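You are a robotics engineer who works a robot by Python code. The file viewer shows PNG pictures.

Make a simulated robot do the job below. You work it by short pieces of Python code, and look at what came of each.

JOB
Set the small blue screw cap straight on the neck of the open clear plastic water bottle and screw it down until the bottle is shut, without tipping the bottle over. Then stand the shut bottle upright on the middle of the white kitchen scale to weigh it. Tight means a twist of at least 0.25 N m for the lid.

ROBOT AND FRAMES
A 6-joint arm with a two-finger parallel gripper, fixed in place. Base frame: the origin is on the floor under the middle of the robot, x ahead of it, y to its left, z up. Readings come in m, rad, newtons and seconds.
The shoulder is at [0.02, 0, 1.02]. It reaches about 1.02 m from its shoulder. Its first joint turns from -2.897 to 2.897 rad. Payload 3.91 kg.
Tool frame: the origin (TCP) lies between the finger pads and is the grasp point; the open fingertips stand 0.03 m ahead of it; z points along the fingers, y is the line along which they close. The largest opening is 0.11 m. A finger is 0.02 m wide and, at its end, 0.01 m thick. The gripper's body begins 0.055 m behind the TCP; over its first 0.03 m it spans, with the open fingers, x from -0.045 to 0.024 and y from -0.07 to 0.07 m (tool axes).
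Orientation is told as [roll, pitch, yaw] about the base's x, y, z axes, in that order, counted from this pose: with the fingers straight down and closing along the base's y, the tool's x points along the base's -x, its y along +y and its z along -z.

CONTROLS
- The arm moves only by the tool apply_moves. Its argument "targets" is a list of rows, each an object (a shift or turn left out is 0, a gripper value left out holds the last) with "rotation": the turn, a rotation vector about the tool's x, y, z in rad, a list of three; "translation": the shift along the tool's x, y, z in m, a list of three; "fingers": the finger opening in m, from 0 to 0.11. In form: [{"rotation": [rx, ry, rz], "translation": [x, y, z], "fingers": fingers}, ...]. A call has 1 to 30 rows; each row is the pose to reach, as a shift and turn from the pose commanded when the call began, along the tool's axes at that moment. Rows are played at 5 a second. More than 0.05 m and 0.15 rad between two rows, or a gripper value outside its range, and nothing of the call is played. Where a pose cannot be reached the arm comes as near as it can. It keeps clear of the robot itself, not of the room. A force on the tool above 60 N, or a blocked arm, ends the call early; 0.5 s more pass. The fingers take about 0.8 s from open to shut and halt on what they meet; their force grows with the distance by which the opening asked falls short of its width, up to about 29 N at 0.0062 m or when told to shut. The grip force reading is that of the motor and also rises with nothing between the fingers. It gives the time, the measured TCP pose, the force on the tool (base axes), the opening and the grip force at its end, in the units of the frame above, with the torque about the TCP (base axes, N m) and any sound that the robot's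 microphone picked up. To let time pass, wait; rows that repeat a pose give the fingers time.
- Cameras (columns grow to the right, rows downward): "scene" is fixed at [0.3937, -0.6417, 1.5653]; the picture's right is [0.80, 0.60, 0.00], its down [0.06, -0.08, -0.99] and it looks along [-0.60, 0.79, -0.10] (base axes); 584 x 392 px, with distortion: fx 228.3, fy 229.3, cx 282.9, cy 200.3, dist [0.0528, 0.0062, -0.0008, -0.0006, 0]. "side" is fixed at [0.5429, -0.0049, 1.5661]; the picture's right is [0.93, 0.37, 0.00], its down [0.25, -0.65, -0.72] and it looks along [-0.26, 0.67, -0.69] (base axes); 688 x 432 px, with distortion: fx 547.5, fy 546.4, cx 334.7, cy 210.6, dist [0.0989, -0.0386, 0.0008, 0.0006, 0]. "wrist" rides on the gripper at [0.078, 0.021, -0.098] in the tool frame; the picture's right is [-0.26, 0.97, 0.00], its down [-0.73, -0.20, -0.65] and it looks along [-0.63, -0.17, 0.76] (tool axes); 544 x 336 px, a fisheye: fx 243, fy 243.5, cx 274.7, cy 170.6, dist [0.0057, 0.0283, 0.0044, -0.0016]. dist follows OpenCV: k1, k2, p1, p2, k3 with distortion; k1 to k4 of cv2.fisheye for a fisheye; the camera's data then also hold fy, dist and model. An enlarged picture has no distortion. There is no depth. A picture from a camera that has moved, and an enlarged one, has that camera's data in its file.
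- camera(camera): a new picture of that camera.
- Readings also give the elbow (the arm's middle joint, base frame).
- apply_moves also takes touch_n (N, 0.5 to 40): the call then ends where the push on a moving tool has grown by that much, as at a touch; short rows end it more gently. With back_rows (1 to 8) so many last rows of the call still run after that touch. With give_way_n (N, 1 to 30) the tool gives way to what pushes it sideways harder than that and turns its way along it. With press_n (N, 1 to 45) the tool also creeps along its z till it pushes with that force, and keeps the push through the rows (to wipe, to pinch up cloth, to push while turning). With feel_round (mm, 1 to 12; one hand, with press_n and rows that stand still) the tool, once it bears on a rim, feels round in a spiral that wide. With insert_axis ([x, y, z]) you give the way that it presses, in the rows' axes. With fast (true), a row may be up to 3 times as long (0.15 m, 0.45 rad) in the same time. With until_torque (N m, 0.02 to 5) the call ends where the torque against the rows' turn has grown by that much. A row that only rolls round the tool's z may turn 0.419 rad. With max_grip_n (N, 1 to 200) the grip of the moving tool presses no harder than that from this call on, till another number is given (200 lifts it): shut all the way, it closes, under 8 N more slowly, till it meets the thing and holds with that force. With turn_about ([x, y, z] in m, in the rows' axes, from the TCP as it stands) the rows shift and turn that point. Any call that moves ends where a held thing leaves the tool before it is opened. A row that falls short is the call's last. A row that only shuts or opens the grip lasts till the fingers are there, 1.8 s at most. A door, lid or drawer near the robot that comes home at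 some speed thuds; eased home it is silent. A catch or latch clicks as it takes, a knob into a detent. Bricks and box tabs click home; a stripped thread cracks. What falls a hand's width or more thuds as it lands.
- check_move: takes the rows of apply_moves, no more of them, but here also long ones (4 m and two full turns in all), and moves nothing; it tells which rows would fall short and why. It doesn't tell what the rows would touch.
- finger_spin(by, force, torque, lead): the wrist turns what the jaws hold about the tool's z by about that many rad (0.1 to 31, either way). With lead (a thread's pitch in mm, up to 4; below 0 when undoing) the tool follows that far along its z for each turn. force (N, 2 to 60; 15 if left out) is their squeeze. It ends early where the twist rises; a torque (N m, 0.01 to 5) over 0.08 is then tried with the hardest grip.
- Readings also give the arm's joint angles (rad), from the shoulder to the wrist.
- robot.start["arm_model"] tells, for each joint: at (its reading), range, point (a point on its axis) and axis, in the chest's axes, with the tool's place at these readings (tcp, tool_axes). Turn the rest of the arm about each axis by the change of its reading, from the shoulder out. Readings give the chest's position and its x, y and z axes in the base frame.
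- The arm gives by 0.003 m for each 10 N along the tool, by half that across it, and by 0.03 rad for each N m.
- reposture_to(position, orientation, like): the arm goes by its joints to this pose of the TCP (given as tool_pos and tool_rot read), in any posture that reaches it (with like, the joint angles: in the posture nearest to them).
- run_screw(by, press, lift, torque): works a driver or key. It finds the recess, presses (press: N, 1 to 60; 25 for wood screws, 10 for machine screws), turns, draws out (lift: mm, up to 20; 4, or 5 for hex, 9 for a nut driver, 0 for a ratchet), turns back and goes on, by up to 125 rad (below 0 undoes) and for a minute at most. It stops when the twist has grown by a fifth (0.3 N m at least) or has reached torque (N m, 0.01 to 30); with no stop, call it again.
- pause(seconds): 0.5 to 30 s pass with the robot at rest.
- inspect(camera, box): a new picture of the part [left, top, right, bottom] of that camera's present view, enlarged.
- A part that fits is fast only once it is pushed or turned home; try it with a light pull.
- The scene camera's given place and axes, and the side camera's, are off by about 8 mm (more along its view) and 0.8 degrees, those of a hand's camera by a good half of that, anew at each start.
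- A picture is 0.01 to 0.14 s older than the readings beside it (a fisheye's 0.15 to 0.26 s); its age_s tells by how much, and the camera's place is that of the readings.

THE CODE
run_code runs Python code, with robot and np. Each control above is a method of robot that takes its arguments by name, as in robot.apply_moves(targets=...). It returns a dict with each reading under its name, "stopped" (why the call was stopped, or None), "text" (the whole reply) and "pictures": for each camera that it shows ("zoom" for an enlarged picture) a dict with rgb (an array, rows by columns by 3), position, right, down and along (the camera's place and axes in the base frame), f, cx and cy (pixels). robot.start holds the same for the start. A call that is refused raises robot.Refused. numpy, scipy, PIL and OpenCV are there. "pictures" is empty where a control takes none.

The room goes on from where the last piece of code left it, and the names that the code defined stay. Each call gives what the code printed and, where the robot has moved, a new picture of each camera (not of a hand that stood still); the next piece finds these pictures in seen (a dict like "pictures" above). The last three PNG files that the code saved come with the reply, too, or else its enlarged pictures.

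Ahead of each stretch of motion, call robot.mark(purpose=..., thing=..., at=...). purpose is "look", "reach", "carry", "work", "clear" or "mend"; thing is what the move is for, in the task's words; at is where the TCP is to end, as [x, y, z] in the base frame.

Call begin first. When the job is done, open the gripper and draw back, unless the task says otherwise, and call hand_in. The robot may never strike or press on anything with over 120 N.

Request:
begin()

```text
The code runs in /workdir/runs/start0.
time: 0.0
tool_pos: [0.0772, 0.4435, 1.1968]
tool_rot: [0.002, 0.0, 0.003]
contact_force: [0.1, -0.4, -0.1]
moment: [-0.02, -0.01, 0.01]
finger_gap: 0.1102
grasp_force: 0.1
joint angles: [-1.443, 0.185, 0.0, 1.403, 0.002, 1.552, 1.442]
elbow: [0.0275, 0.0457, 1.4386]
chest position: [0.0005, 0.0002, 1.0202]
chest axes: [[1.0, 0.0, 0.0], [0.0, 1.0, 0.0], [0.0, 0.0, 1.0]]
at 0 s; pictures: scene, wrist, side
```

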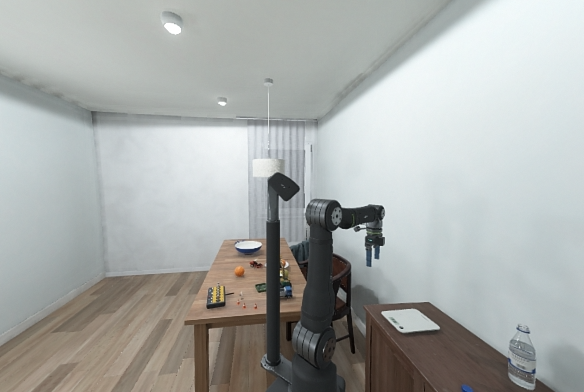

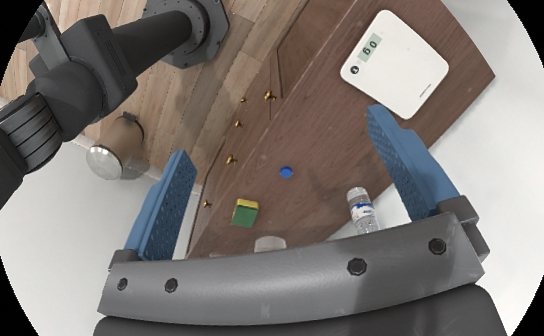

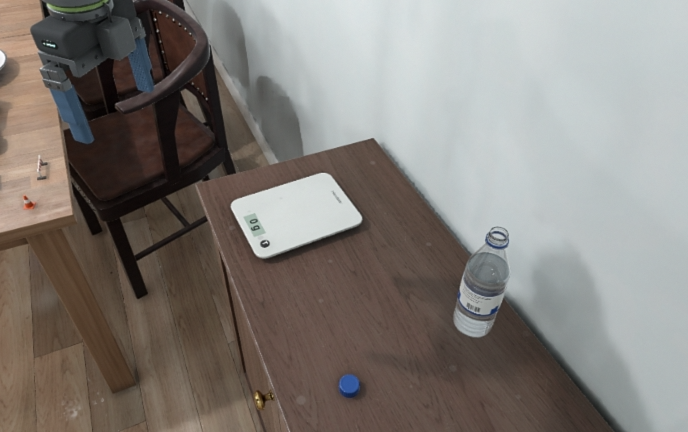

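```python
import json
s=robot.start
for k,v in s.items():
    if k!='pictures': print(k, v)
for c,p in s['pictures'].items():
    print(c,{k:v for k,v in p.items() if k!='rgb'})
z1=robot.inspect(camera='side',box=[420,210,560,350])
print(z1['text']); print({k:v for k,v in z1['pictures']['zoom'].items() if k!='rgb'}, z1['pictures']['zoom']['rgb'].shape)
z2=robot.inspect(camera='side',box=[310,350,390,420])
z3=robot.inspect(camera='side',box=[215,150,385,280])
```

```text
stopped None
text time: 0.0
tool_pos: [0.0772, 0.4435, 1.1968]
tool_rot: [0.002, 0.0, 0.003]
contact_force: [0.1, -0.4, -0.1]
moment: [-0.02, -0.01, 0.01]
finger_gap: 0.1102
grasp_force: 0.1
joint angles: [-1.443, 0.185, 0.0, 1.403, 0.002, 1.552, 1.442]
elbow: [0.0275, 0.0457, 1.4386]
chest position: [0.0005, 0.0002, 1.0202]
chest axes: [[1.0, 0.0, 0.0], [0.0, 1.0, 0.0], [0.0, 0.0, 1.0]]
time 0.0
tool_pos [0.0772, 0.4435, 1.1968]
tool_rot [0.002, 0.0, 0.003]
contact_force [0.1, -0.4, -0.1]
moment [-0.02, -0.01, 0.01]
finger_gap 0.1102
grasp_force 0.1
joint angles [-1.443, 0.185, 0.0, 1.403, 0.002, 1.552, 1.442]
elbow [0.0275, 0.0457, 1.4386]
chest position [0.0005, 0.0002, 1.0202]
chest axes [[1.0, 0.0, 0.0], [0.0, 1.0, 0.0], [0.0, 0.0, 1.0]]
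arm_model {'at': [-1.44286, 0.18518, 0.0, 1.4029, 0.00105, 1.55125, 1.44182], 'range': [[-2.86234, 2.86234], [-1.46608, 2.05949], [0.0, 0.0], [0.03491, 2.6529], [-2.86234, 2.86234], [-2.00713, 2.00713], [-3.00197, 3.00197]], 'point': [[0.02, 0.0, -0.17], [0.02, 0.0, 0.0], [0.023, 0.023, 0.1238], [0.0261, 0.0475, 0.4183], [0.0424, 0.1739, 0.3861], [0.0771, 0.4436, 0.3814], [0.077, 0.4438, 0.3114]], 'axis': [[0.0, 0.0, -1.0], [-0.9918, 0.1276, 0.0], [0.0, 0.0, 0.0], [-0.9918, 0.1276, 0.0], [0.1276, 0.9917, -0.0173], [-0.9918, 0.1276, 0.001], [-0.0007, 0.0024, -1.0]], 'slides': [False, False, False, False, False, False, False], 'tcp': [0.0769, 0.4441, 0.1764], 'tool_axes': [[-1.0, -0.001, 0.0007], [-0.001, 1.0, 0.0024], [-0.0007, 0.0024, -1.0]]}
scene {'position': array([ 0.3937, -0.6417,  1.5653]), 'right': array([0.7964, 0.6048, 0.    ]), 'down': array([ 0.0631, -0.0831, -0.9945]), 'along': array([-0.6015,  0.792 , -0.1044]), 'f': 228.3, 'cx': 282.9, 'cy': 200.3, 'fy': 229.3, 'dist': array([ 0.0528,  0.0062, -0.0008, -0.0006,  0.    ]), 'model': 'radial', 'age_s': 0.036}
wrist {'position': array([-0.0025,  0.4643,  1.2939]), 'right': array([0.2572, 0.9663, 0.0016]), 'down': array([ 0.73  , -0.1953,  0.6548]), 'along': array([ 0.6332, -0.1672, -0.7558]), 'f': 243.0, 'cx': 274.7, 'cy': 170.6, 'fy': 243.5, 'dist': array([ 0.0057,  0.0283,  0.0044, -0.0016]), 'model': 'fisheye', 'age_s': 0.212}
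side {'position': array([ 0.5429, -0.0049,  1.5661]), 'right': array([0.9309, 0.3653, 0.    ]), 'down': array([ 0.2535, -0.6459, -0.7201]), 'along': array([-0.2631,  0.6703, -0.6939]), 'f': 547.5, 'cx': 334.7, 'cy': 210.6, 'fy': 546.4, 'dist': array([ 0.0989, -0.0386,  0.0008,  0.0006,  0.    ]), 'model': 'radial', 'age_s': 0.03}
3.12 times; it has an f, cx and cy of its own
{'position': array([ 0.5429, -0.0049,  1.5661]), 'right': array([0.9309, 0.3653, 0.    ]), 'down': array([ 0.2535, -0.6459, -0.7201]), 'along': array([-0.2631,  0.6703, -0.6939]), 'f': 1705.9, 'cx': -133.2, 'cy': 1.9, 'age_s': 0.03} (433, 688, 3)
at 0 s; pictures: 002_zoom.png, 003_zoom.png, 004_zoom.png
```

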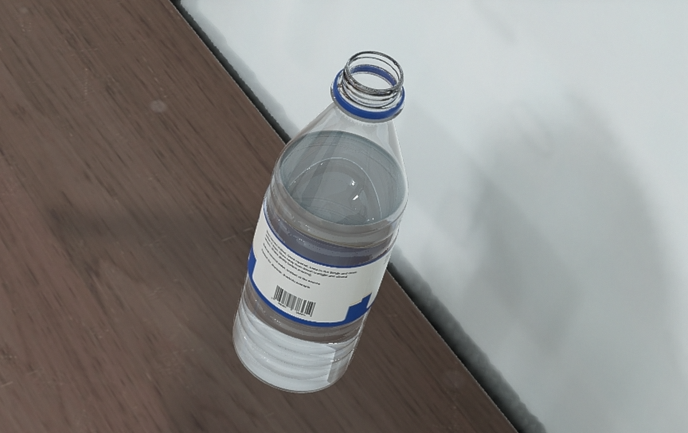

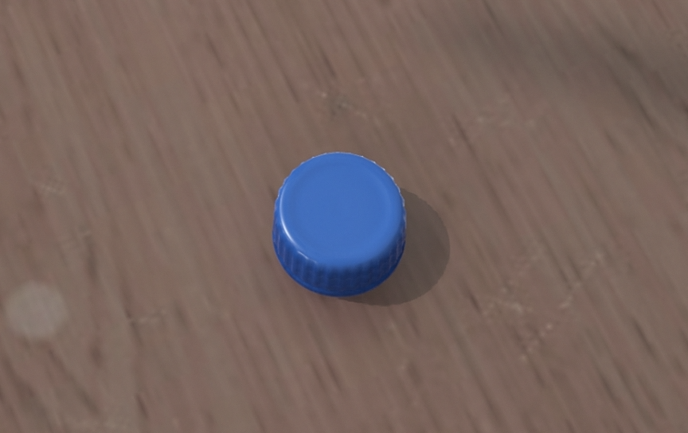

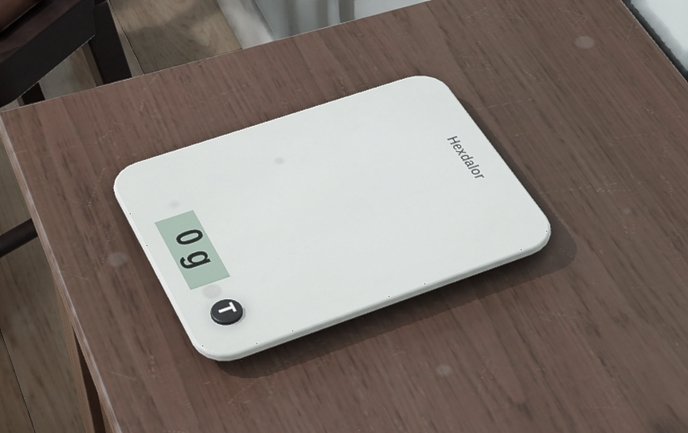

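```python
from PIL import Image
import cv2
def save(p,name): Image.fromarray(p['rgb'] if isinstance(p,dict) else p).save(name)
def zoom(cam,box):
    r=robot.inspect(camera=cam,box=box); p=r['pictures']['zoom']; print(r['text'],{k:v for k,v in p.items() if k!='rgb'},p['rgb'].shape); return p
sb=z1['pictures']['zoom']; sc=z2['pictures']['zoom']; ss=z3['pictures']['zoom']
w1=zoom('wrist',[255,145,395,245])
w2=zoom('wrist',[325,0,465,130])
c1=zoom('scene',[440,305,560,392])
```

```text
3.50 times; it has an f, cx and cy of its own {'position': array([-0.0025,  0.4643,  1.2939]), 'right': array([0.2572, 0.9663, 0.0016]), 'down': array([ 0.73  , -0.1953,  0.6548]), 'along': array([ 0.6332, -0.1672, -0.7558]), 'f': 850.3, 'cx': 71.0, 'cy': 174.8, 'age_s': 0.212} (544, 544, 3)
2.29 times; it has an f, cx and cy of its own {'position': array([-0.0025,  0.4643,  1.2939]), 'right': array([0.2572, 0.9663, 0.0016]), 'down': array([ 0.73  , -0.1953,  0.6548]), 'along': array([ 0.6332, -0.1672, -0.7558]), 'f': 555.5, 'cx': -117.9, 'cy': 615.1, 'age_s': 0.212} (544, 544, 3)
4.66 times; it has an f, cx and cy of its own {'position': array([ 0.3937, -0.6417,  1.5653]), 'right': array([0.7964, 0.6048, 0.    ]), 'down': array([ 0.0631, -0.0831, -0.9945]), 'along': array([-0.6015,  0.792 , -0.1044]), 'f': 1063.7, 'cx': -648.4, 'cy': -448.4, 'age_s': 0.036} (391, 584, 3)
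at 0 s; pictures: 005_zoom.png, 006_zoom.png, 007_zoom.png
```

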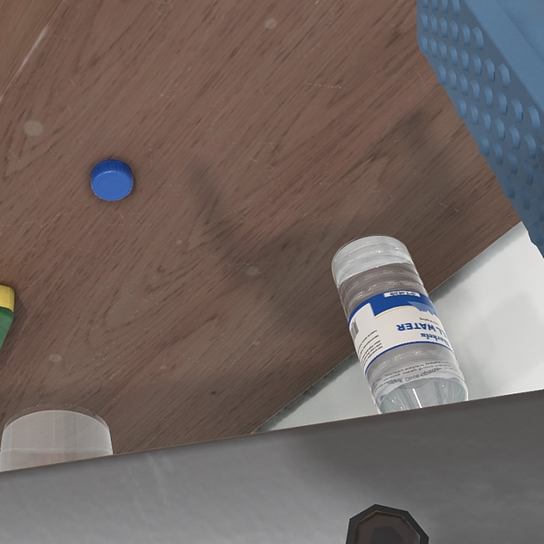

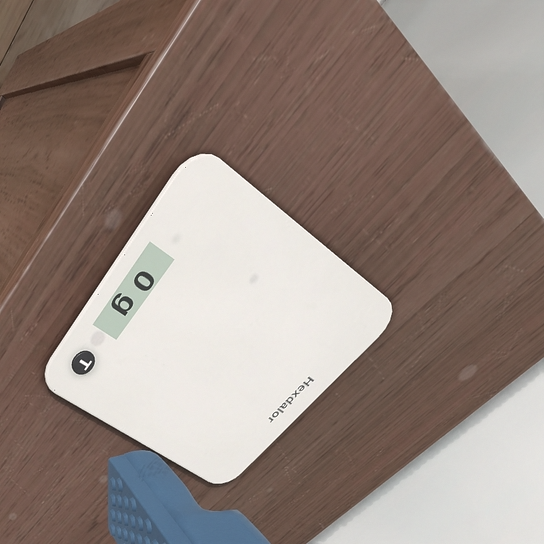

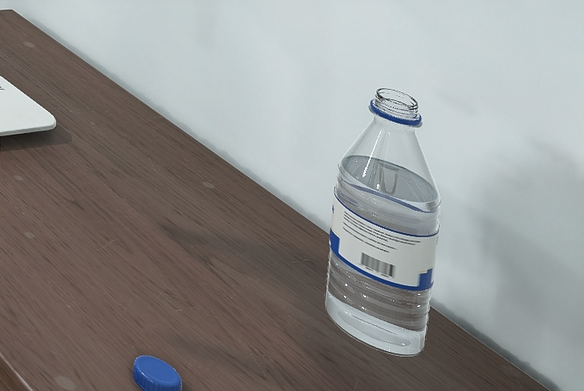

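```python
def ray(p,u,v):
    if 'model' in p:
        K=np.array([[p['f'],0,p['cx']],[0,p['fy'],p['cy']],[0,0,1]])
        pt=np.array([[[u,v]]],float)
        if p['model']=='fisheye': x,y=cv2.fisheye.undistortPoints(pt,K,np.array(p['dist']))[0,0]
        else: x,y=cv2.undistortPoints(pt,K,np.array(p['dist']))[0,0]
    else: x,y=(u-p['cx'])/p['f'],(v-p['cy'])/p['f']
    d=np.array(p['along'])+x*np.array(p['right'])+y*np.array(p['down'])
    return np.array(p['position']),d/np.linalg.norm(d)
def tri(*rs):
    A=np.zeros((3,3));b=np.zeros(3)
    for o,d in rs:
        M=np.eye(3)-np.outer(d,d);A+=M;b+=M@o
    x=np.linalg.solve(A,b)
    return x.round(4),[round(float(np.linalg.norm(np.cross(x-o,d))),4) for o,d in rs]
def onz(r,z):
    o,d=r; return o+d*(z-o[2])/d[2]
def proj(p,X):
    X=np.atleast_2d(X)-p['position']; R=np.array([p['right'],p['down'],p['along']]); c=X@R.T
    if 'model' in p:
        K=np.array([[p['f'],0,p['cx']],[0,p['fy'],p['cy']],[0,0,1]])
        if p['model']=='fisheye': return cv2.fisheye.projectPoints(c[None],np.zeros(3),np.zeros(3),K,np.array(p['dist']))[0][0]
        return cv2.projectPoints(c,np.zeros(3),np.zeros(3),K,np.array(p['dist']))[0][:,0]
    return np.c_[p['cx']+p['f']*c[:,0]/c[:,2],p['cy']+p['f']*c[:,1]/c[:,2]]
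print('cap top',tri(ray(sc,340,209),ray(w1,112,184)),tri(ray(sc,340,209),ray(w1,112,184),ray(c1,158,371)))
print('mouth',tri(ray(sb,375,73),ray(c1,397,97)))
print('T',tri(ray(ss,226,309),ray(w2,83,363)))
print('spot',tri(ray(ss,279,161),ray(w2,253,279)))
print('spot table',tri(ray(ss,585,42),ray(w2,467,372)))
print('spot table2',tri(ray(ss,118,259),ray(w2,113,218)))
print('spot table3',tri(ray(sc,35,312),ray(w1,34,128)))
print('spot table4',tri(ray(sb,158,106),ray(w1,270,24),ray(c1,208,185)))
print({k:v for k,v in sc.items() if k!='rgb'})
```

```text
cap top (array([0.4137, 0.3854, 0.8163]), [0.0009, 0.0009]) (array([0.4238, 0.3852, 0.8117]), [0.0111, 0.004, 0.014])
mouth (array([0.5723, 0.5538, 1.0229]), [0.0116, 0.0116])
T (array([0.1734, 0.5849, 0.825 ]), [0.0001, 0.0001])
spot (array([0.1465, 0.7089, 0.821 ]), [0.0004, 0.0004])
spot table (array([0.2747, 0.9081, 0.8005]), [0.0001, 0.0001])
spot table2 (array([0.0854, 0.6149, 0.8025]), [0.0004, 0.0004])
spot table3 (array([0.3552, 0.3409, 0.8057]), [0.0014, 0.0014])
spot table4 (array([0.4208, 0.5801, 0.8457]), [0.0785, 0.1274, 0.0557])
{'position': array([ 0.5429, -0.0049,  1.5661]), 'right': array([0.9309, 0.3653, 0.    ]), 'down': array([ 0.2535, -0.6459, -0.7201]), 'along': array([-0.2631,  0.6703, -0.6939]), 'f': 3476.2, 'cx': 247.8, 'cy': -880.2, 'age_s': 0.03}
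at 0 s; pictures: none, as the robot has not moved
```

```python
S=s['pictures']['side'];W=s['pictures']['wrist'];C=s['pictures']['scene']
zt=0.802
a=onz(ray(S,375,139),zt);b=onz(ray(S,617,431),zt);print('back edge',a,b)
a2=onz(ray(sb,172,0),zt);b2=onz(ray(sb,519,432),zt);print('back edge',a2,b2)
f1=onz(ray(S,196,184),zt);f2=onz(ray(S,290,431),zt);print('front',f1,f2)
e=(b-a)/np.linalg.norm(b-a); n=np.array([-e[1],e[0],0]);print(e,n)
for z in (1.0,1.01,1.02,1.03): print(z,onz(ray(sb,375,73),z))
print('bottom near',onz(ray(sb,283,391),zt),'wrist bottom near', onz(ray(w1,362,238),zt))
def circ(c,r,n=72): 
    t=np.linspace(0,2*np.pi,n); return np.c_[c[0]+r*np.cos(t),c[1]+r*np.sin(t),np.full(n,c[2])]
def draw(p,curves,name,sc=2):
    im=cv2.resize(p['rgb'],None,fx=sc,fy=sc,interpolation=cv2.INTER_CUBIC).copy()
    for cu in curves:
        q=(proj(p,cu)+0.5)*sc-0.5
        for x in q: cv2.circle(im,(int(round(x[0])),int(round(x[1]))),1,(255,0,0),-1)
    save(im,name)
n1=zoom('side',[480,218,516,258])
n2=zoom('scene',[505,315,540,345])
n3=zoom('side',[20,0,170,150])
```

```text
back edge [0.25254999 0.99093176 0.802     ] [0.77765587 0.46609963 0.802     ]
back edge [0.4361435  0.80691003 0.802     ] [0.67968181 0.55990313 0.802     ]
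front [-0.04824882  0.70188646  0.802     ] [0.3577752  0.29494902 0.802     ]
[ 0.70729112 -0.7069224   0.        ] [0.7069224  0.70729112 0.        ]
1.0 [0.5622838  0.58332448 1.        ]
1.01 [0.56194139 0.57293366 1.01      ]
1.02 [0.56159898 0.56254284 1.02      ]
1.03 [0.56125657 0.55215201 1.03      ]
bottom near [0.56234556 0.54011814 0.802     ] wrist bottom near [0.53736403 0.568017   0.802     ]
10.89 times; it has an f, cx and cy of its own {'position': array([ 0.5429, -0.0049,  1.5661]), 'right': array([0.9309, 0.3653, 0.    ]), 'down': array([ 0.2535, -0.6459, -0.7201]), 'along': array([-0.2631,  0.6703, -0.6939]), 'f': 5960.2, 'cx': -1417.3, 'cy': -79.9, 'age_s': 0.03} (433, 688, 3)
13.58 times; it has an f, cx and cy of its own {'position': array([ 0.3937, -0.6417,  1.5653]), 'right': array([0.7964, 0.6048, 0.    ]), 'down': array([ 0.0631, -0.0831, -0.9945]), 'along': array([-0.6015,  0.792 , -0.1044]), 'f': 3101.1, 'cx': -2741.4, 'cy': -1441.9, 'age_s': 0.036} (391, 584, 3)
2.93 times; it has an f, cx and cy of its own {'position': array([ 0.5429, -0.0049,  1.5661]), 'right': array([0.9309, 0.3653, 0.    ]), 'down': array([ 0.2535, -0.6459, -0.7201]), 'along': array([-0.2631,  0.6703, -0.6939]), 'f': 1605.4, 'cx': 1020.3, 'cy': 606.9, 'age_s': 0.03} (433, 688, 3)
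at 0 s; pictures: 008_zoom.png, 009_zoom.png, 010_zoom.png
```

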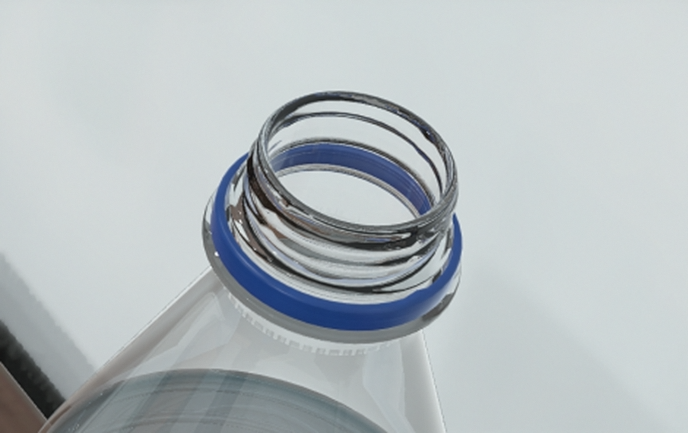

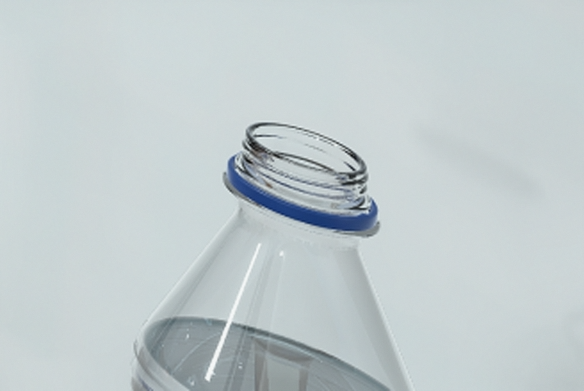

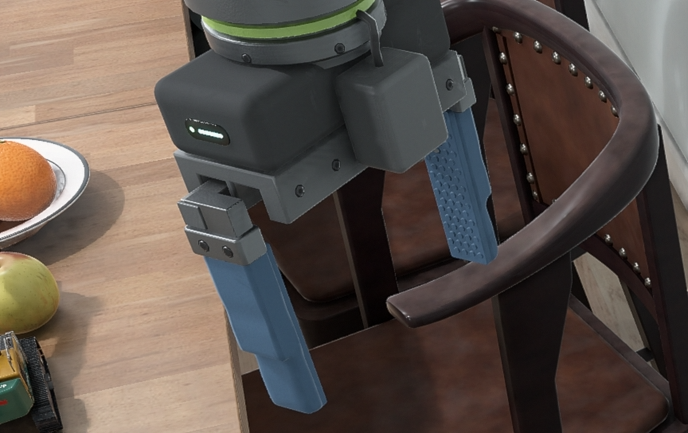

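```python
k1=zoom('side',[180,20,340,190])
k2=zoom('scene',[330,195,410,275])
k3=zoom('scene',[320,280,450,392])
```

```text
2.57 times; it has an f, cx and cy of its own {'position': array([ 0.5429, -0.0049,  1.5661]), 'right': array([0.9309, 0.3653, 0.    ]), 'down': array([ 0.2535, -0.6459, -0.7201]), 'along': array([-0.2631,  0.6703, -0.6939]), 'f': 1407.5, 'cx': 534.5, 'cy': 485.9, 'age_s': 0.03} (433, 688, 3)
4.95 times; it has an f, cx and cy of its own {'position': array([ 0.3937, -0.6417,  1.5653]), 'right': array([0.7964, 0.6048, 0.    ]), 'down': array([ 0.0631, -0.0831, -0.9945]), 'along': array([-0.6015,  0.792 , -0.1044]), 'f': 1129.3, 'cx': -133.3, 'cy': 26.0, 'age_s': 0.036} (391, 584, 3)
3.65 times; it has an f, cx and cy of its own {'position': array([ 0.3937, -0.6417,  1.5653]), 'right': array([0.7964, 0.6048, 0.    ]), 'down': array([ 0.0631, -0.0831, -0.9945]), 'along': array([-0.6015,  0.792 , -0.1044]), 'f': 832.8, 'cx': -68.4, 'cy': -280.4, 'age_s': 0.036} (391, 584, 3)
at 0 s; pictures: 011_zoom.png, 012_zoom.png, 013_zoom.png
```

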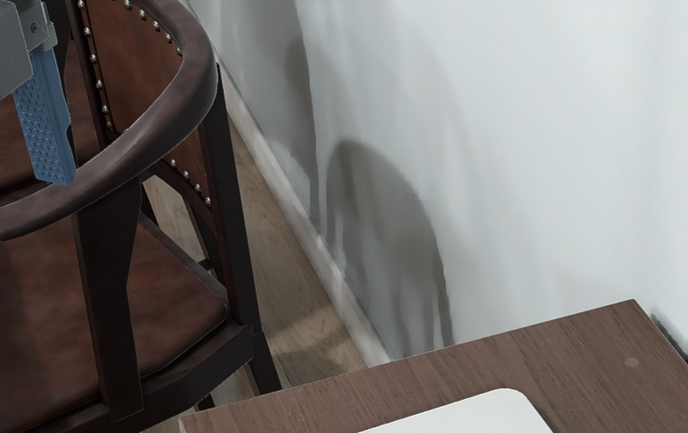

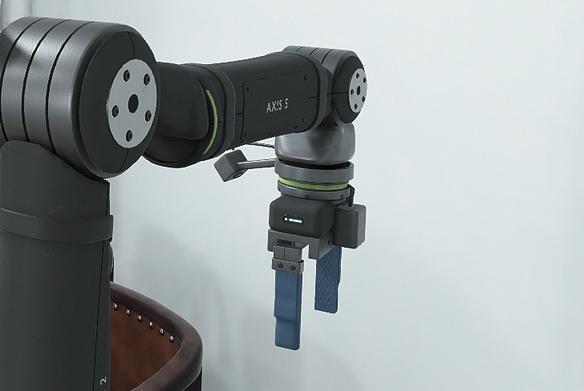

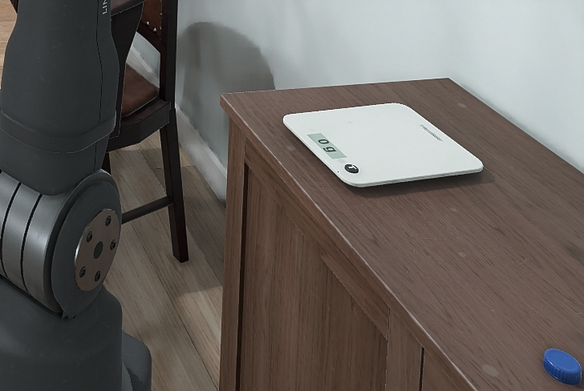

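```python
for uv in [(368,365),(228,120)]:
    x=onz(ray(k1,*uv),0);print(x,(x[0]+x[1]-0.562-0.572)/2**.5)
from scipy.spatial.transform import Rotation as Ro, Slerp
R0=np.diag([-1.,1,-1])
def Rof(rpy): return Ro.from_euler('xyz',rpy).as_matrix()@R0
def Ryaw(deg): return Rof([0,0,np.radians(deg)])
cmd={'p':np.array(s['tool_pos']),'R':Rof(s['tool_rot']),'f':0.11}
cmd['R']=Ryaw(0)
def rows_of(poses):
    out=[]
    for p,R,f in poses:
        r={'translation':(cmd['R'].T@(np.array(p)-cmd['p'])).tolist(),'rotation':Ro.from_matrix(cmd['R'].T@R).as_rotvec().tolist()}
        if f is not None: r['fingers']=float(f)
        out.append(r)
    return out
log=[]
def play(poses,**kw):
    r=robot.apply_moves(targets=rows_of(poses),**kw)
    cmd['p']=np.array(poses[-1][0],float);cmd['R']=poses[-1][1]
    log.append(r);print(r['text'])
    return r
def ease(n):
    t=np.linspace(0,1,n+1)[1:]; return 0.5*t+0.5*(0.5-0.5*np.cos(np.pi*t))
def bez(P,t):
    P=[np.array(p,float) for p in P]
    while len(P)>1: P=[(1-t)*a+t*b for a,b in zip(P,P[1:])]
    return P[0]
P=[cmd['p'],[0.30,0.40,1.15],[0.414,0.385,1.02],[0.414,0.385,0.895]]
path1=[(bez(P,t),Ryaw(90*t),0.11-0.055*t) for t in ease(18)]
print(max(np.linalg.norm(a[0]-b[0]) for a,b in zip(path1,path1[1:])))
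print(robot.check_move(targets=rows_of(path1))['text'])
print(robot.check_move(targets=rows_of([path1[-1],([0.562,0.572,1.06],Ryaw(160),None),([0.562,0.572,1.03],Ryaw(60),None),([0.562,0.572,1.03],Ryaw(-45),None),([0.19,0.70,1.06],Ryaw(0),None)]))['text'])
print('sponge',onz(ray(W,245,212),0.82),'cup',onz(ray(W,270,240),0.802))
# keep some textured views from the start pose for calibration
views0=[robot.inspect(camera='wrist',box=b)['pictures']['zoom'] for b in ([250,130,350,230],[280,60,380,160],[400,20,500,130])]
```

```text
[-0.4358309   1.68638522  0.        ] 0.08241634786116761
[-1.10051926  2.33996379  0.        ] 0.0745605423326466
0.036114238798490364
every row is in reach
would fall short: row 2, 3 (row 2: joint 3 at its end (1 is at the shoulder); short by 0.007 m and 0.017 rad; another posture of the arm reaches the last pose)
sponge [0.5334375  0.22794918 0.82      ] cup [0.73161023 0.25188422 0.802     ]
at 0 s; pictures: scene, wrist, side, 016_zoom.png, 017_zoom.png, 018_zoom.png
```

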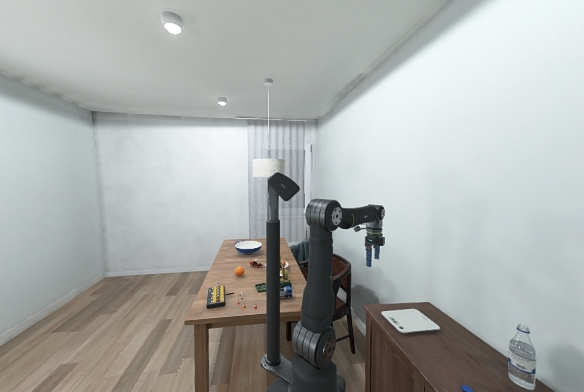

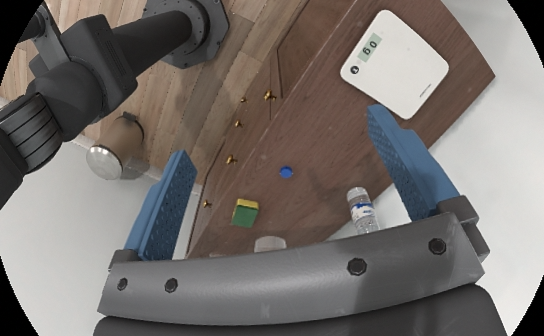

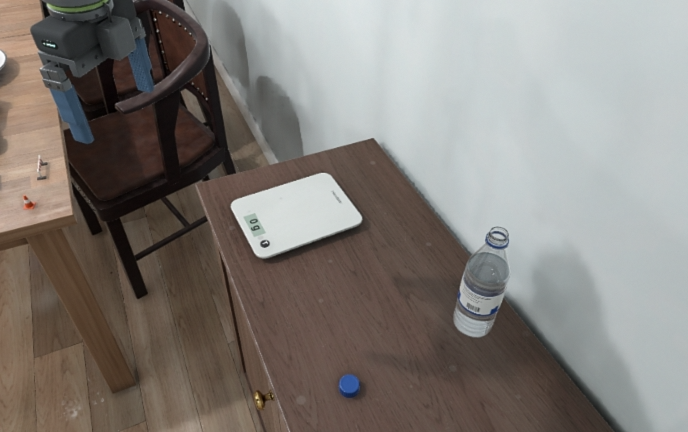

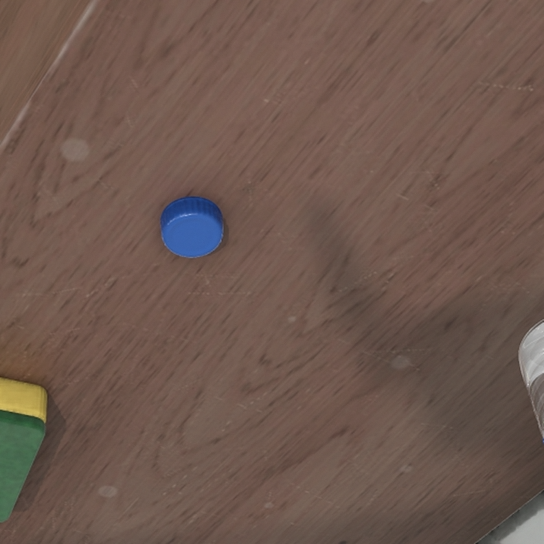

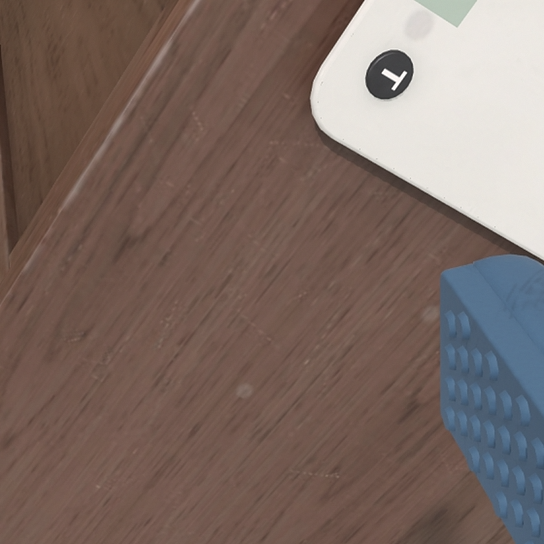

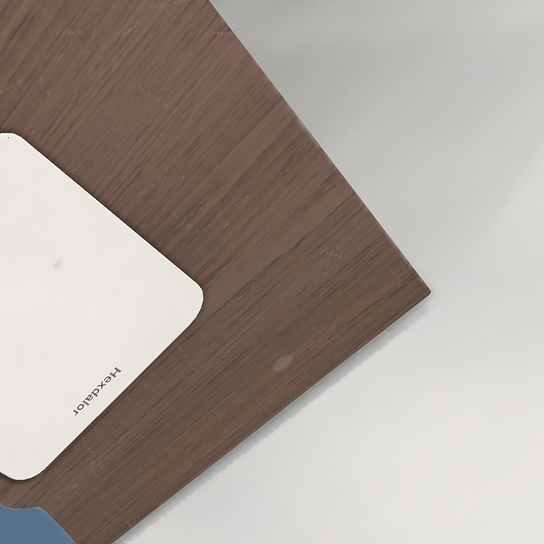

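```python
for z in (1.02,1.03,1.035,1.04,1.045,1.05):
    for d in (-0.004,0,0.004):
        print(z,d,robot.check_move(targets=rows_of([([0.562+d,0.572+d,z],Ryaw(45),None)]))['text'])
cu=[circ([0.562,0.572,1.011],0.0135),circ([0.562,0.572,0.804],0.031),circ([0.562,0.572,0.95],0.032)]
draw(sb,cu,'a.png');draw(w1,cu,'b.png')
tips=[np.array(s['tool_pos'])+Rof(s['tool_rot'])@np.array([x,y,0.03]) for x in (-.01,.01) for y in (-.065,-.055,.055,.065)]
draw(n3,[np.array(tips)],'c.png')
```

```text
1.02 -0.004 every row is in reach
1.02 0 every row is in reach
1.02 0.004 every row is in reach
1.03 -0.004 every row is in reach
1.03 0 every row is in reach
1.03 0.004 would fall short: row 1 (row 1: joint 3 at its end (1 is at the shoulder); short by 0.004 m and 0.0 rad; no clear posture reaches the last pose from here; it does with the tool turned by [0.524, 0.0, 0.0] rad about the base axes)
1.035 -0.004 every row is in reach
1.035 0 every row is in reach
1.035 0.004 would fall short: row 1 (row 1: joint 3 at its end (1 is at the shoulder); short by 0.005 m and 0.0 rad; no clear posture reaches the last pose from here; it does with the tool turned by [0.524, 0.0, 0.0] rad about the base axes)
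1.04 -0.004 every row is in reach
1.04 0 every row is in reach
1.04 0.004 would fall short: row 1 (row 1: joint 3 at its end (1 is at the shoulder); short by 0.007 m and 0.017 rad; no clear posture reaches the last pose from here; it does with the tool turned by [0.524, 0.0, 0.0] rad about the base axes)
1.045 -0.004 every row is in reach
1.045 0 every row is in reach
1.045 0.004 would fall short: row 1 (row 1: joint 3 at its end (1 is at the shoulder); short by 0.01 m and 0.017 rad; no clear posture reaches the last pose from here; it does with the tool turned by [0.524, 0.0, 0.0] rad about the base axes)
1.05 -0.004 every row is in reach
1.05 0 would fall short: row 1 (row 1: joint 3 at its end (1 is at the shoulder); short by 0.004 m and 0.0 rad; no clear posture reaches the last pose from here; it does with the tool turned by [0.524, 0.0, 0.0] rad about the base axes)
1.05 0.004 would fall short: row 1 (row 1: joint 3 at its end (1 is at the shoulder); short by 0.011 m and 0.017 rad; no clear posture reaches the last pose from here; it does with the tool turned by [0.524, 0.0, 0.0] rad about the base axes)
at 0 s; pictures: scene, wrist, side, a.png, b.png, c.png
```

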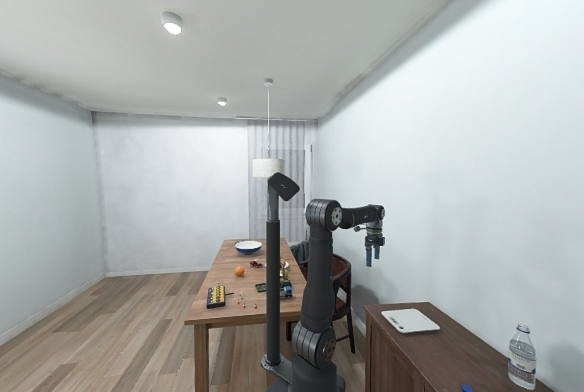

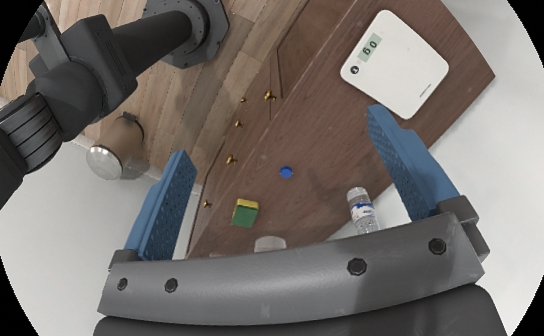

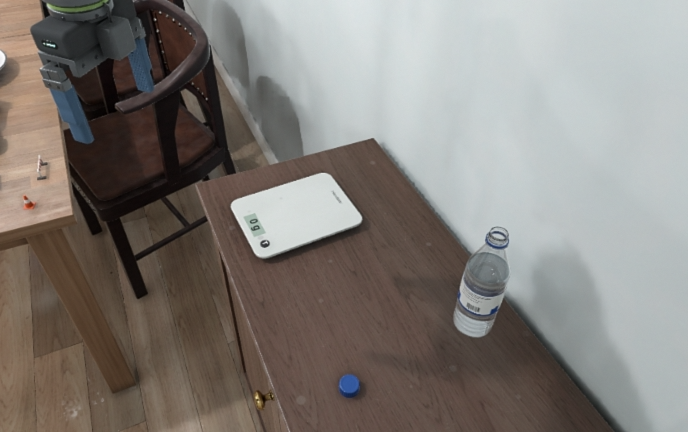

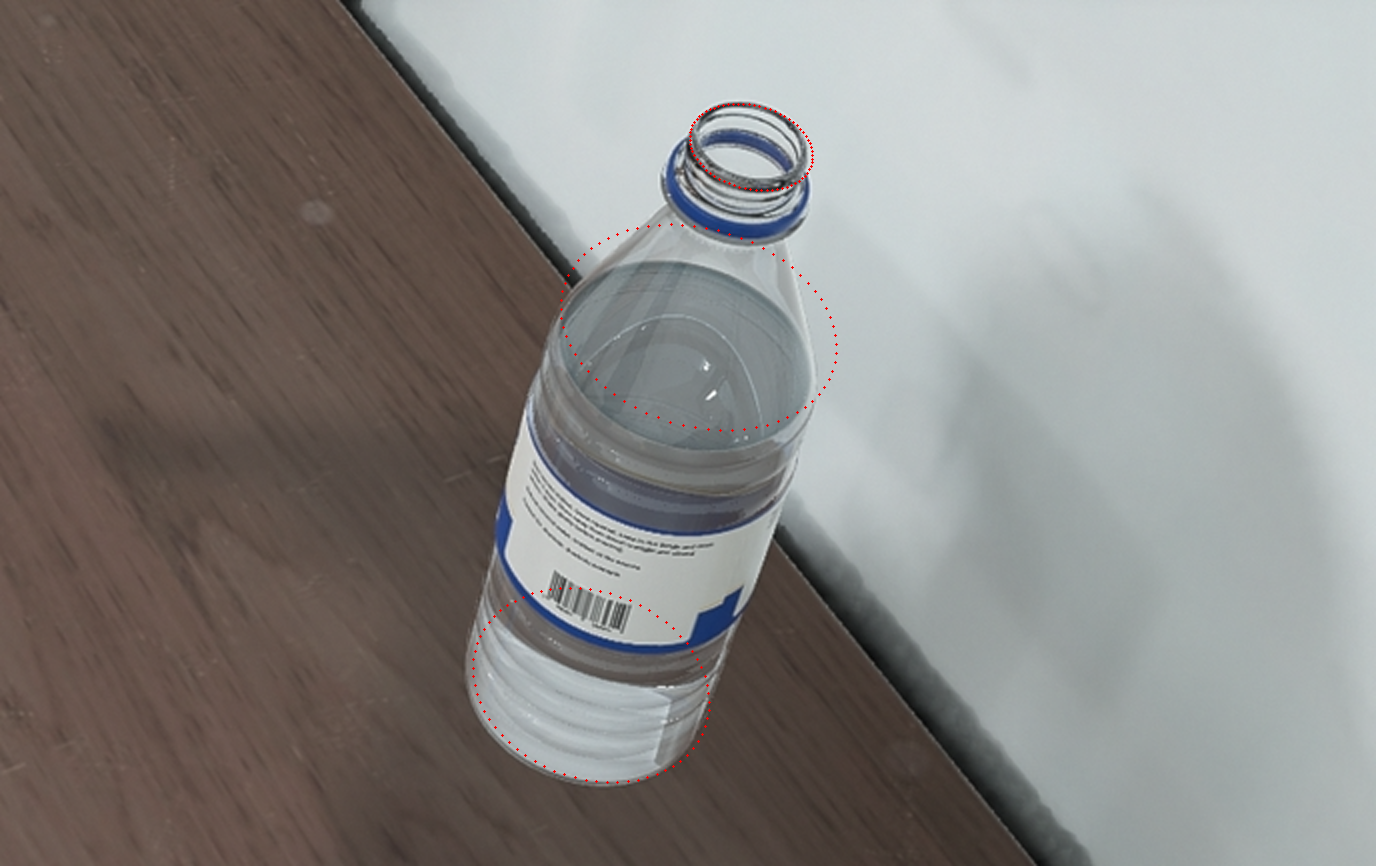

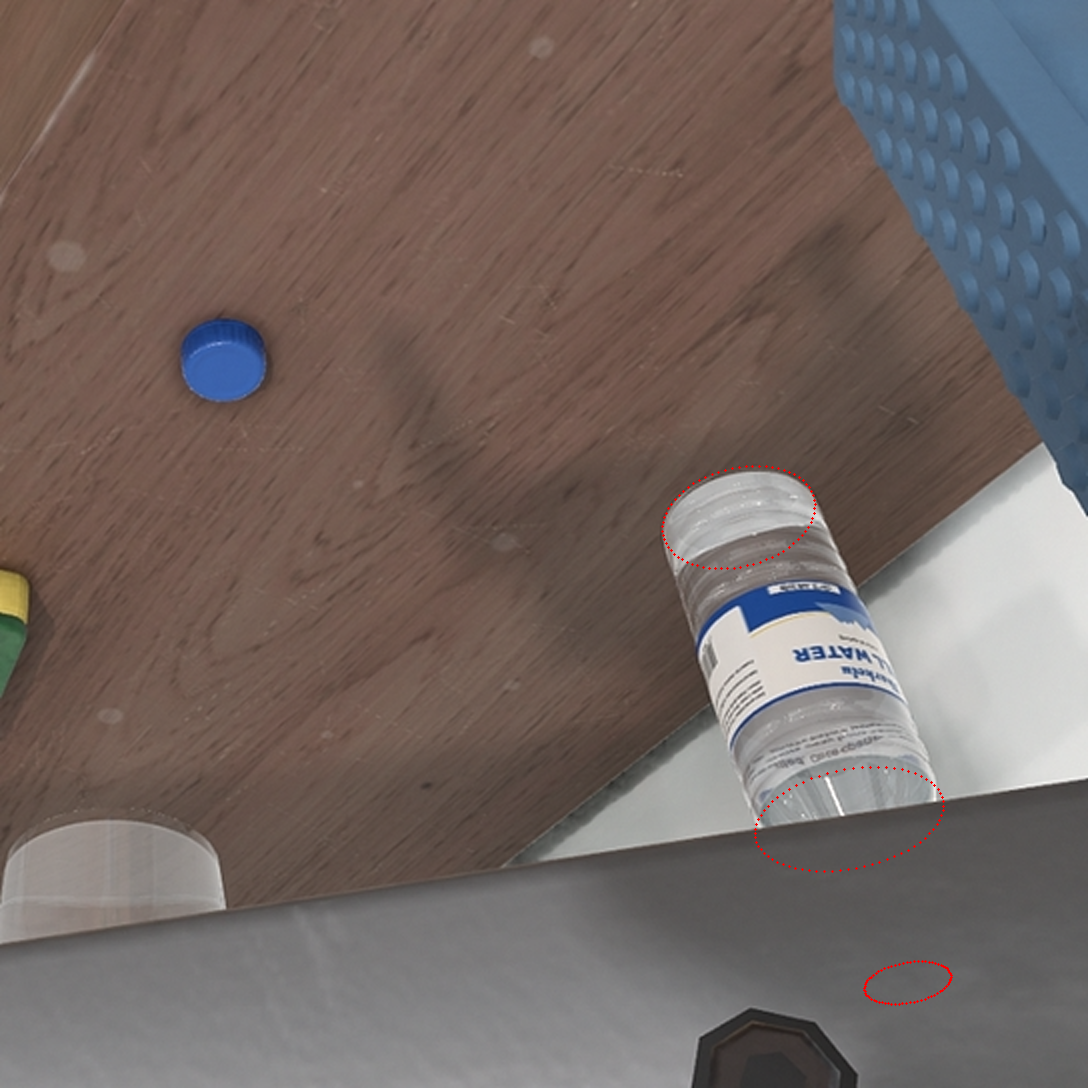

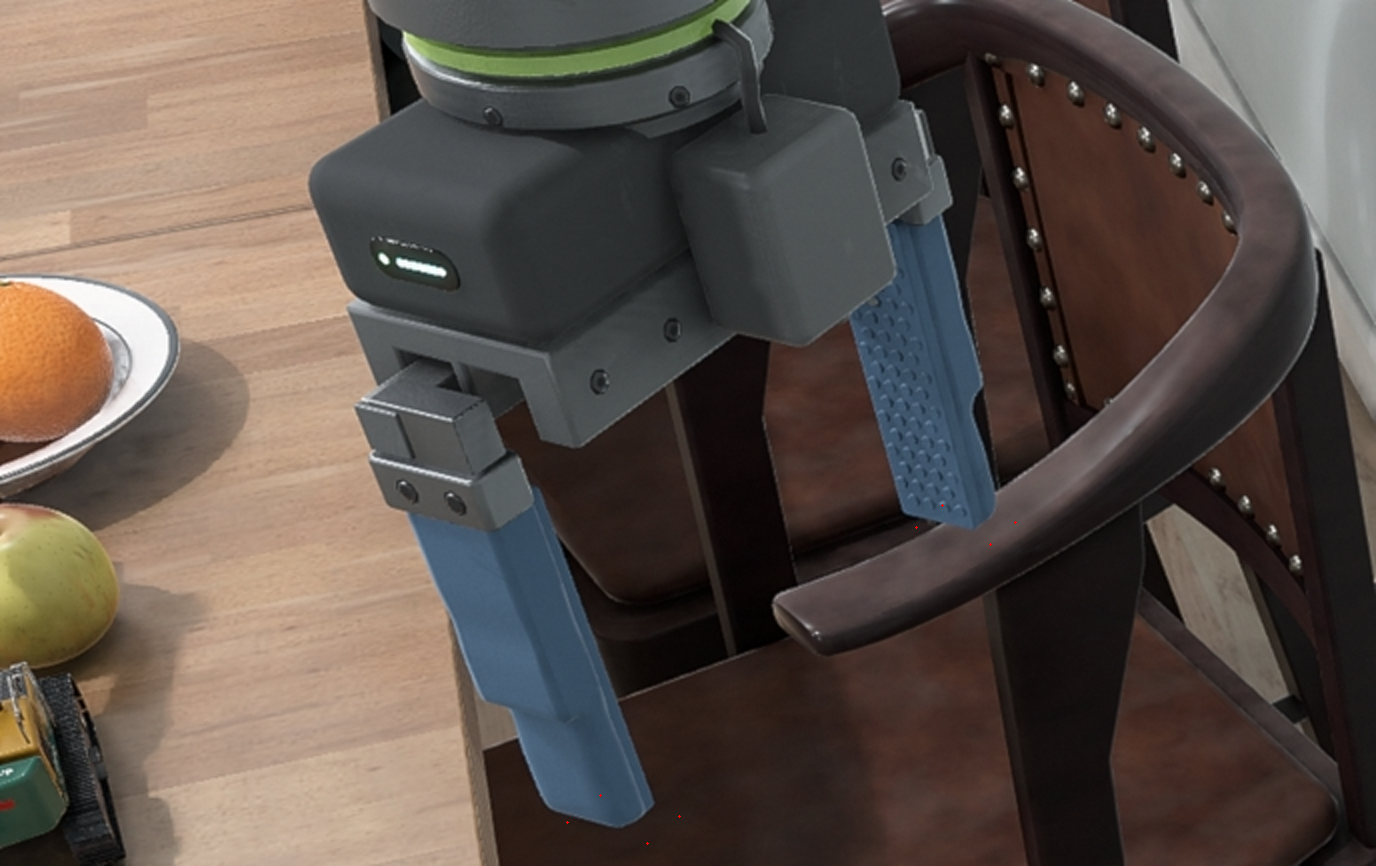

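```python
def Rt(yaw,tilt): return Rof([0,-np.radians(tilt),np.radians(yaw)])
pre=np.array([0.524,0.532,1.052])
P=[cmd['p'],[0.28,0.43,1.17],[0.45,0.455,1.10],pre]
path=[(bez(P,t),Rt(46*t,8*t),0.11-0.04*t) for t in ease(16)]
print(robot.check_move(targets=rows_of(path+[([0.566,0.576,1.018],Rt(46,8),None),([0.566,0.576,1.04],Rt(46,8),None)]))['text'])
robot.mark(purpose='reach',thing='water bottle',at=[0.562,0.572,1.016])
r=play(path)
rA=r
A_w=robot.camera(camera='wrist')['pictures']['wrist']
q=proj(A_w,[0.562,0.572,1.0])[0];print(q)
A_wz=zoom('wrist',[q[0]-50,q[1]-50,q[0]+50,q[1]+50])
A_sz=zoom('side',[420,190,560,300])
```

```text
every row is in reach
time: 3.7
tool_pos: [0.5225, 0.5346, 1.0523]
tool_rot: [-0.002, -0.134, 0.802]
contact_force: [-0.9, -0.4, 0.0]
moment: [-0.01, 0.02, -0.01]
finger_gap: 0.07
grasp_force: 0.1
joint angles: [-0.815, 0.892, 0.0, 0.735, -0.003, 1.379, 0.014]
elbow: [0.2314, 0.2229, 1.3087]
joints allow a turn about the tool's z of: [2.967, -2.967]
chest position: [0.0005, 0.0002, 1.0202]
chest axes: [[1.0, 0.0, 0.0], [0.0, 1.0, 0.0], [0.0, 0.0, 1.0]]
[288.60569066 162.70796666]
5.24 times; it has an f, cx and cy of its own {'position': array([0.4446, 0.4821, 1.1379]), 'right': array([-0.5161,  0.8558,  0.0347]), 'down': array([0.5799, 0.3194, 0.7494]), 'along': array([ 0.6303,  0.4069, -0.6611]), 'f': 1274.4, 'cx': 194.4, 'cy': 315.7, 'age_s': 0.207} (544, 544, 3)
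3.95 times; it has an f, cx and cy of its own {'position': array([ 0.5429, -0.0049,  1.5661]), 'right': array([0.9309, 0.3653, 0.    ]), 'down': array([ 0.2535, -0.6459, -0.7201]), 'along': array([-0.2631,  0.6703, -0.6939]), 'f': 2161.8, 'cx': -261.4, 'cy': 81.3, 'age_s': 0.024} (433, 688, 3)
at 4 s; pictures: scene, wrist, side, 042_zoom.png, 043_zoom.png
```

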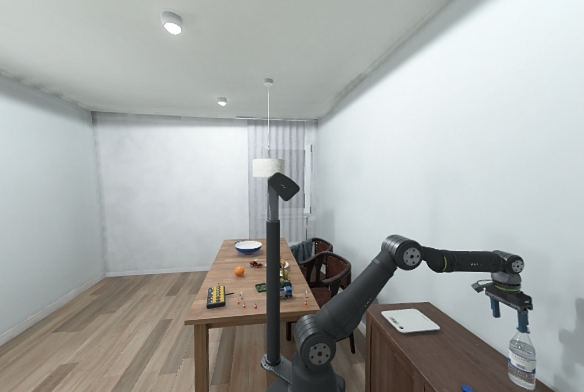

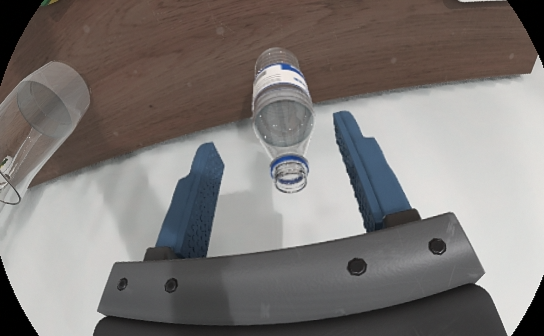

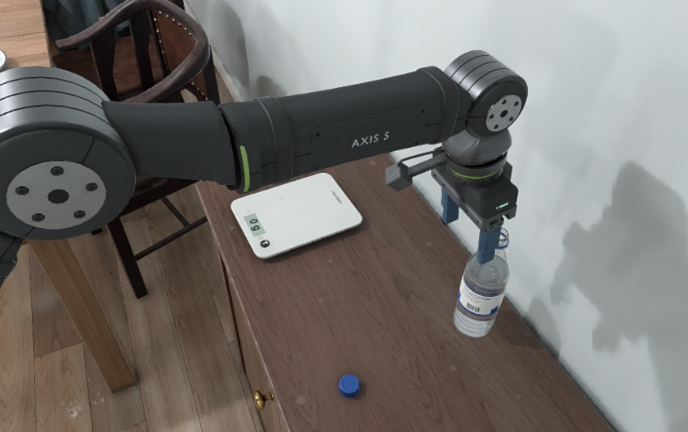

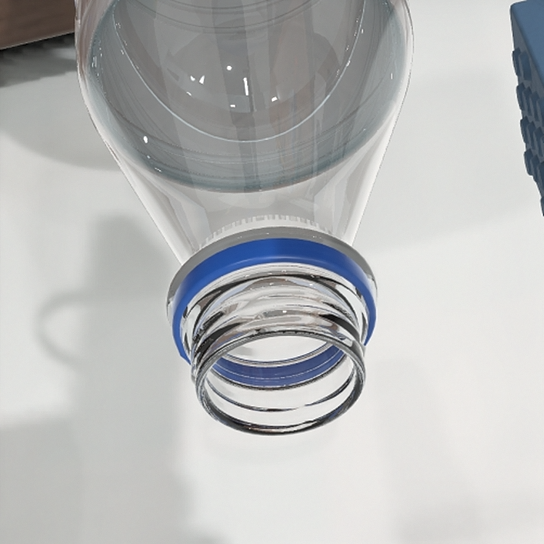

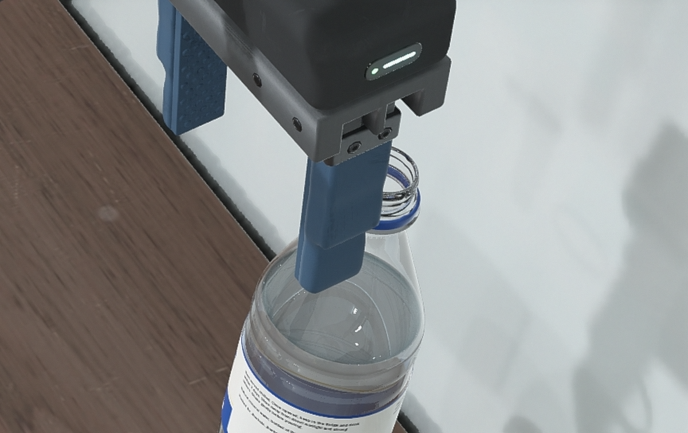

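```python
def tips_of(r,g=None):
    g=r['finger_gap']/2 if g is None else g/2
    return np.array([np.array(r['tool_pos'])+Rof(r['tool_rot'])@np.array([x,y,0.03]) for x in (-.01,.01) for y in (-g-.01,-g,g,g+.01)])
print(tri(ray(A_wz,281,381),ray(n1,357,167)))
A_wt=zoom('wrist',[185,60,375,220])
draw(A_sz,[tips_of(rA)],'a.png');draw(A_wt,[tips_of(rA),circ([0.562,0.572,1.011],0.0135),circ([0.562,0.572,0.804],0.031)],'b.png')
print(proj(A_sz,tips_of(rA))*2,proj(A_wt,tips_of(rA))*2)
```

```text
(array([0.5623, 0.5707, 1.0176]), [0.0039, 0.0039])
2.53 times; it has an f, cx and cy of its own {'position': array([0.4446, 0.4821, 1.1379]), 'right': array([-0.5161,  0.8558,  0.0347]), 'down': array([0.5799, 0.3194, 0.7494]), 'along': array([ 0.6303,  0.4069, -0.6611]), 'f': 614.8, 'cx': 255.1, 'cy': 363.8, 'age_s': 0.207} (544, 544, 3)
[[738.77883816 531.0921227 ]
 [702.58120622 490.15267733]
 [466.47576796 223.11792467]
 [435.02695478 187.54938329]
 [636.73430051 579.42743861]
 [601.262373   537.81609343]
 [369.98038839 266.50423722]
 [339.18581344 230.3797924 ]] [[215.64346217 683.67222388]
 [285.93548938 668.32582125]
 [822.19786461 551.24713318]
 [905.76954859 533.00146916]
 [148.66472556 561.43986333]
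 [224.19113299 543.40392631]
 [804.78445719 404.75646525]
 [895.97112904 382.98080919]]
at 4 s; pictures: a.png, b.png
```

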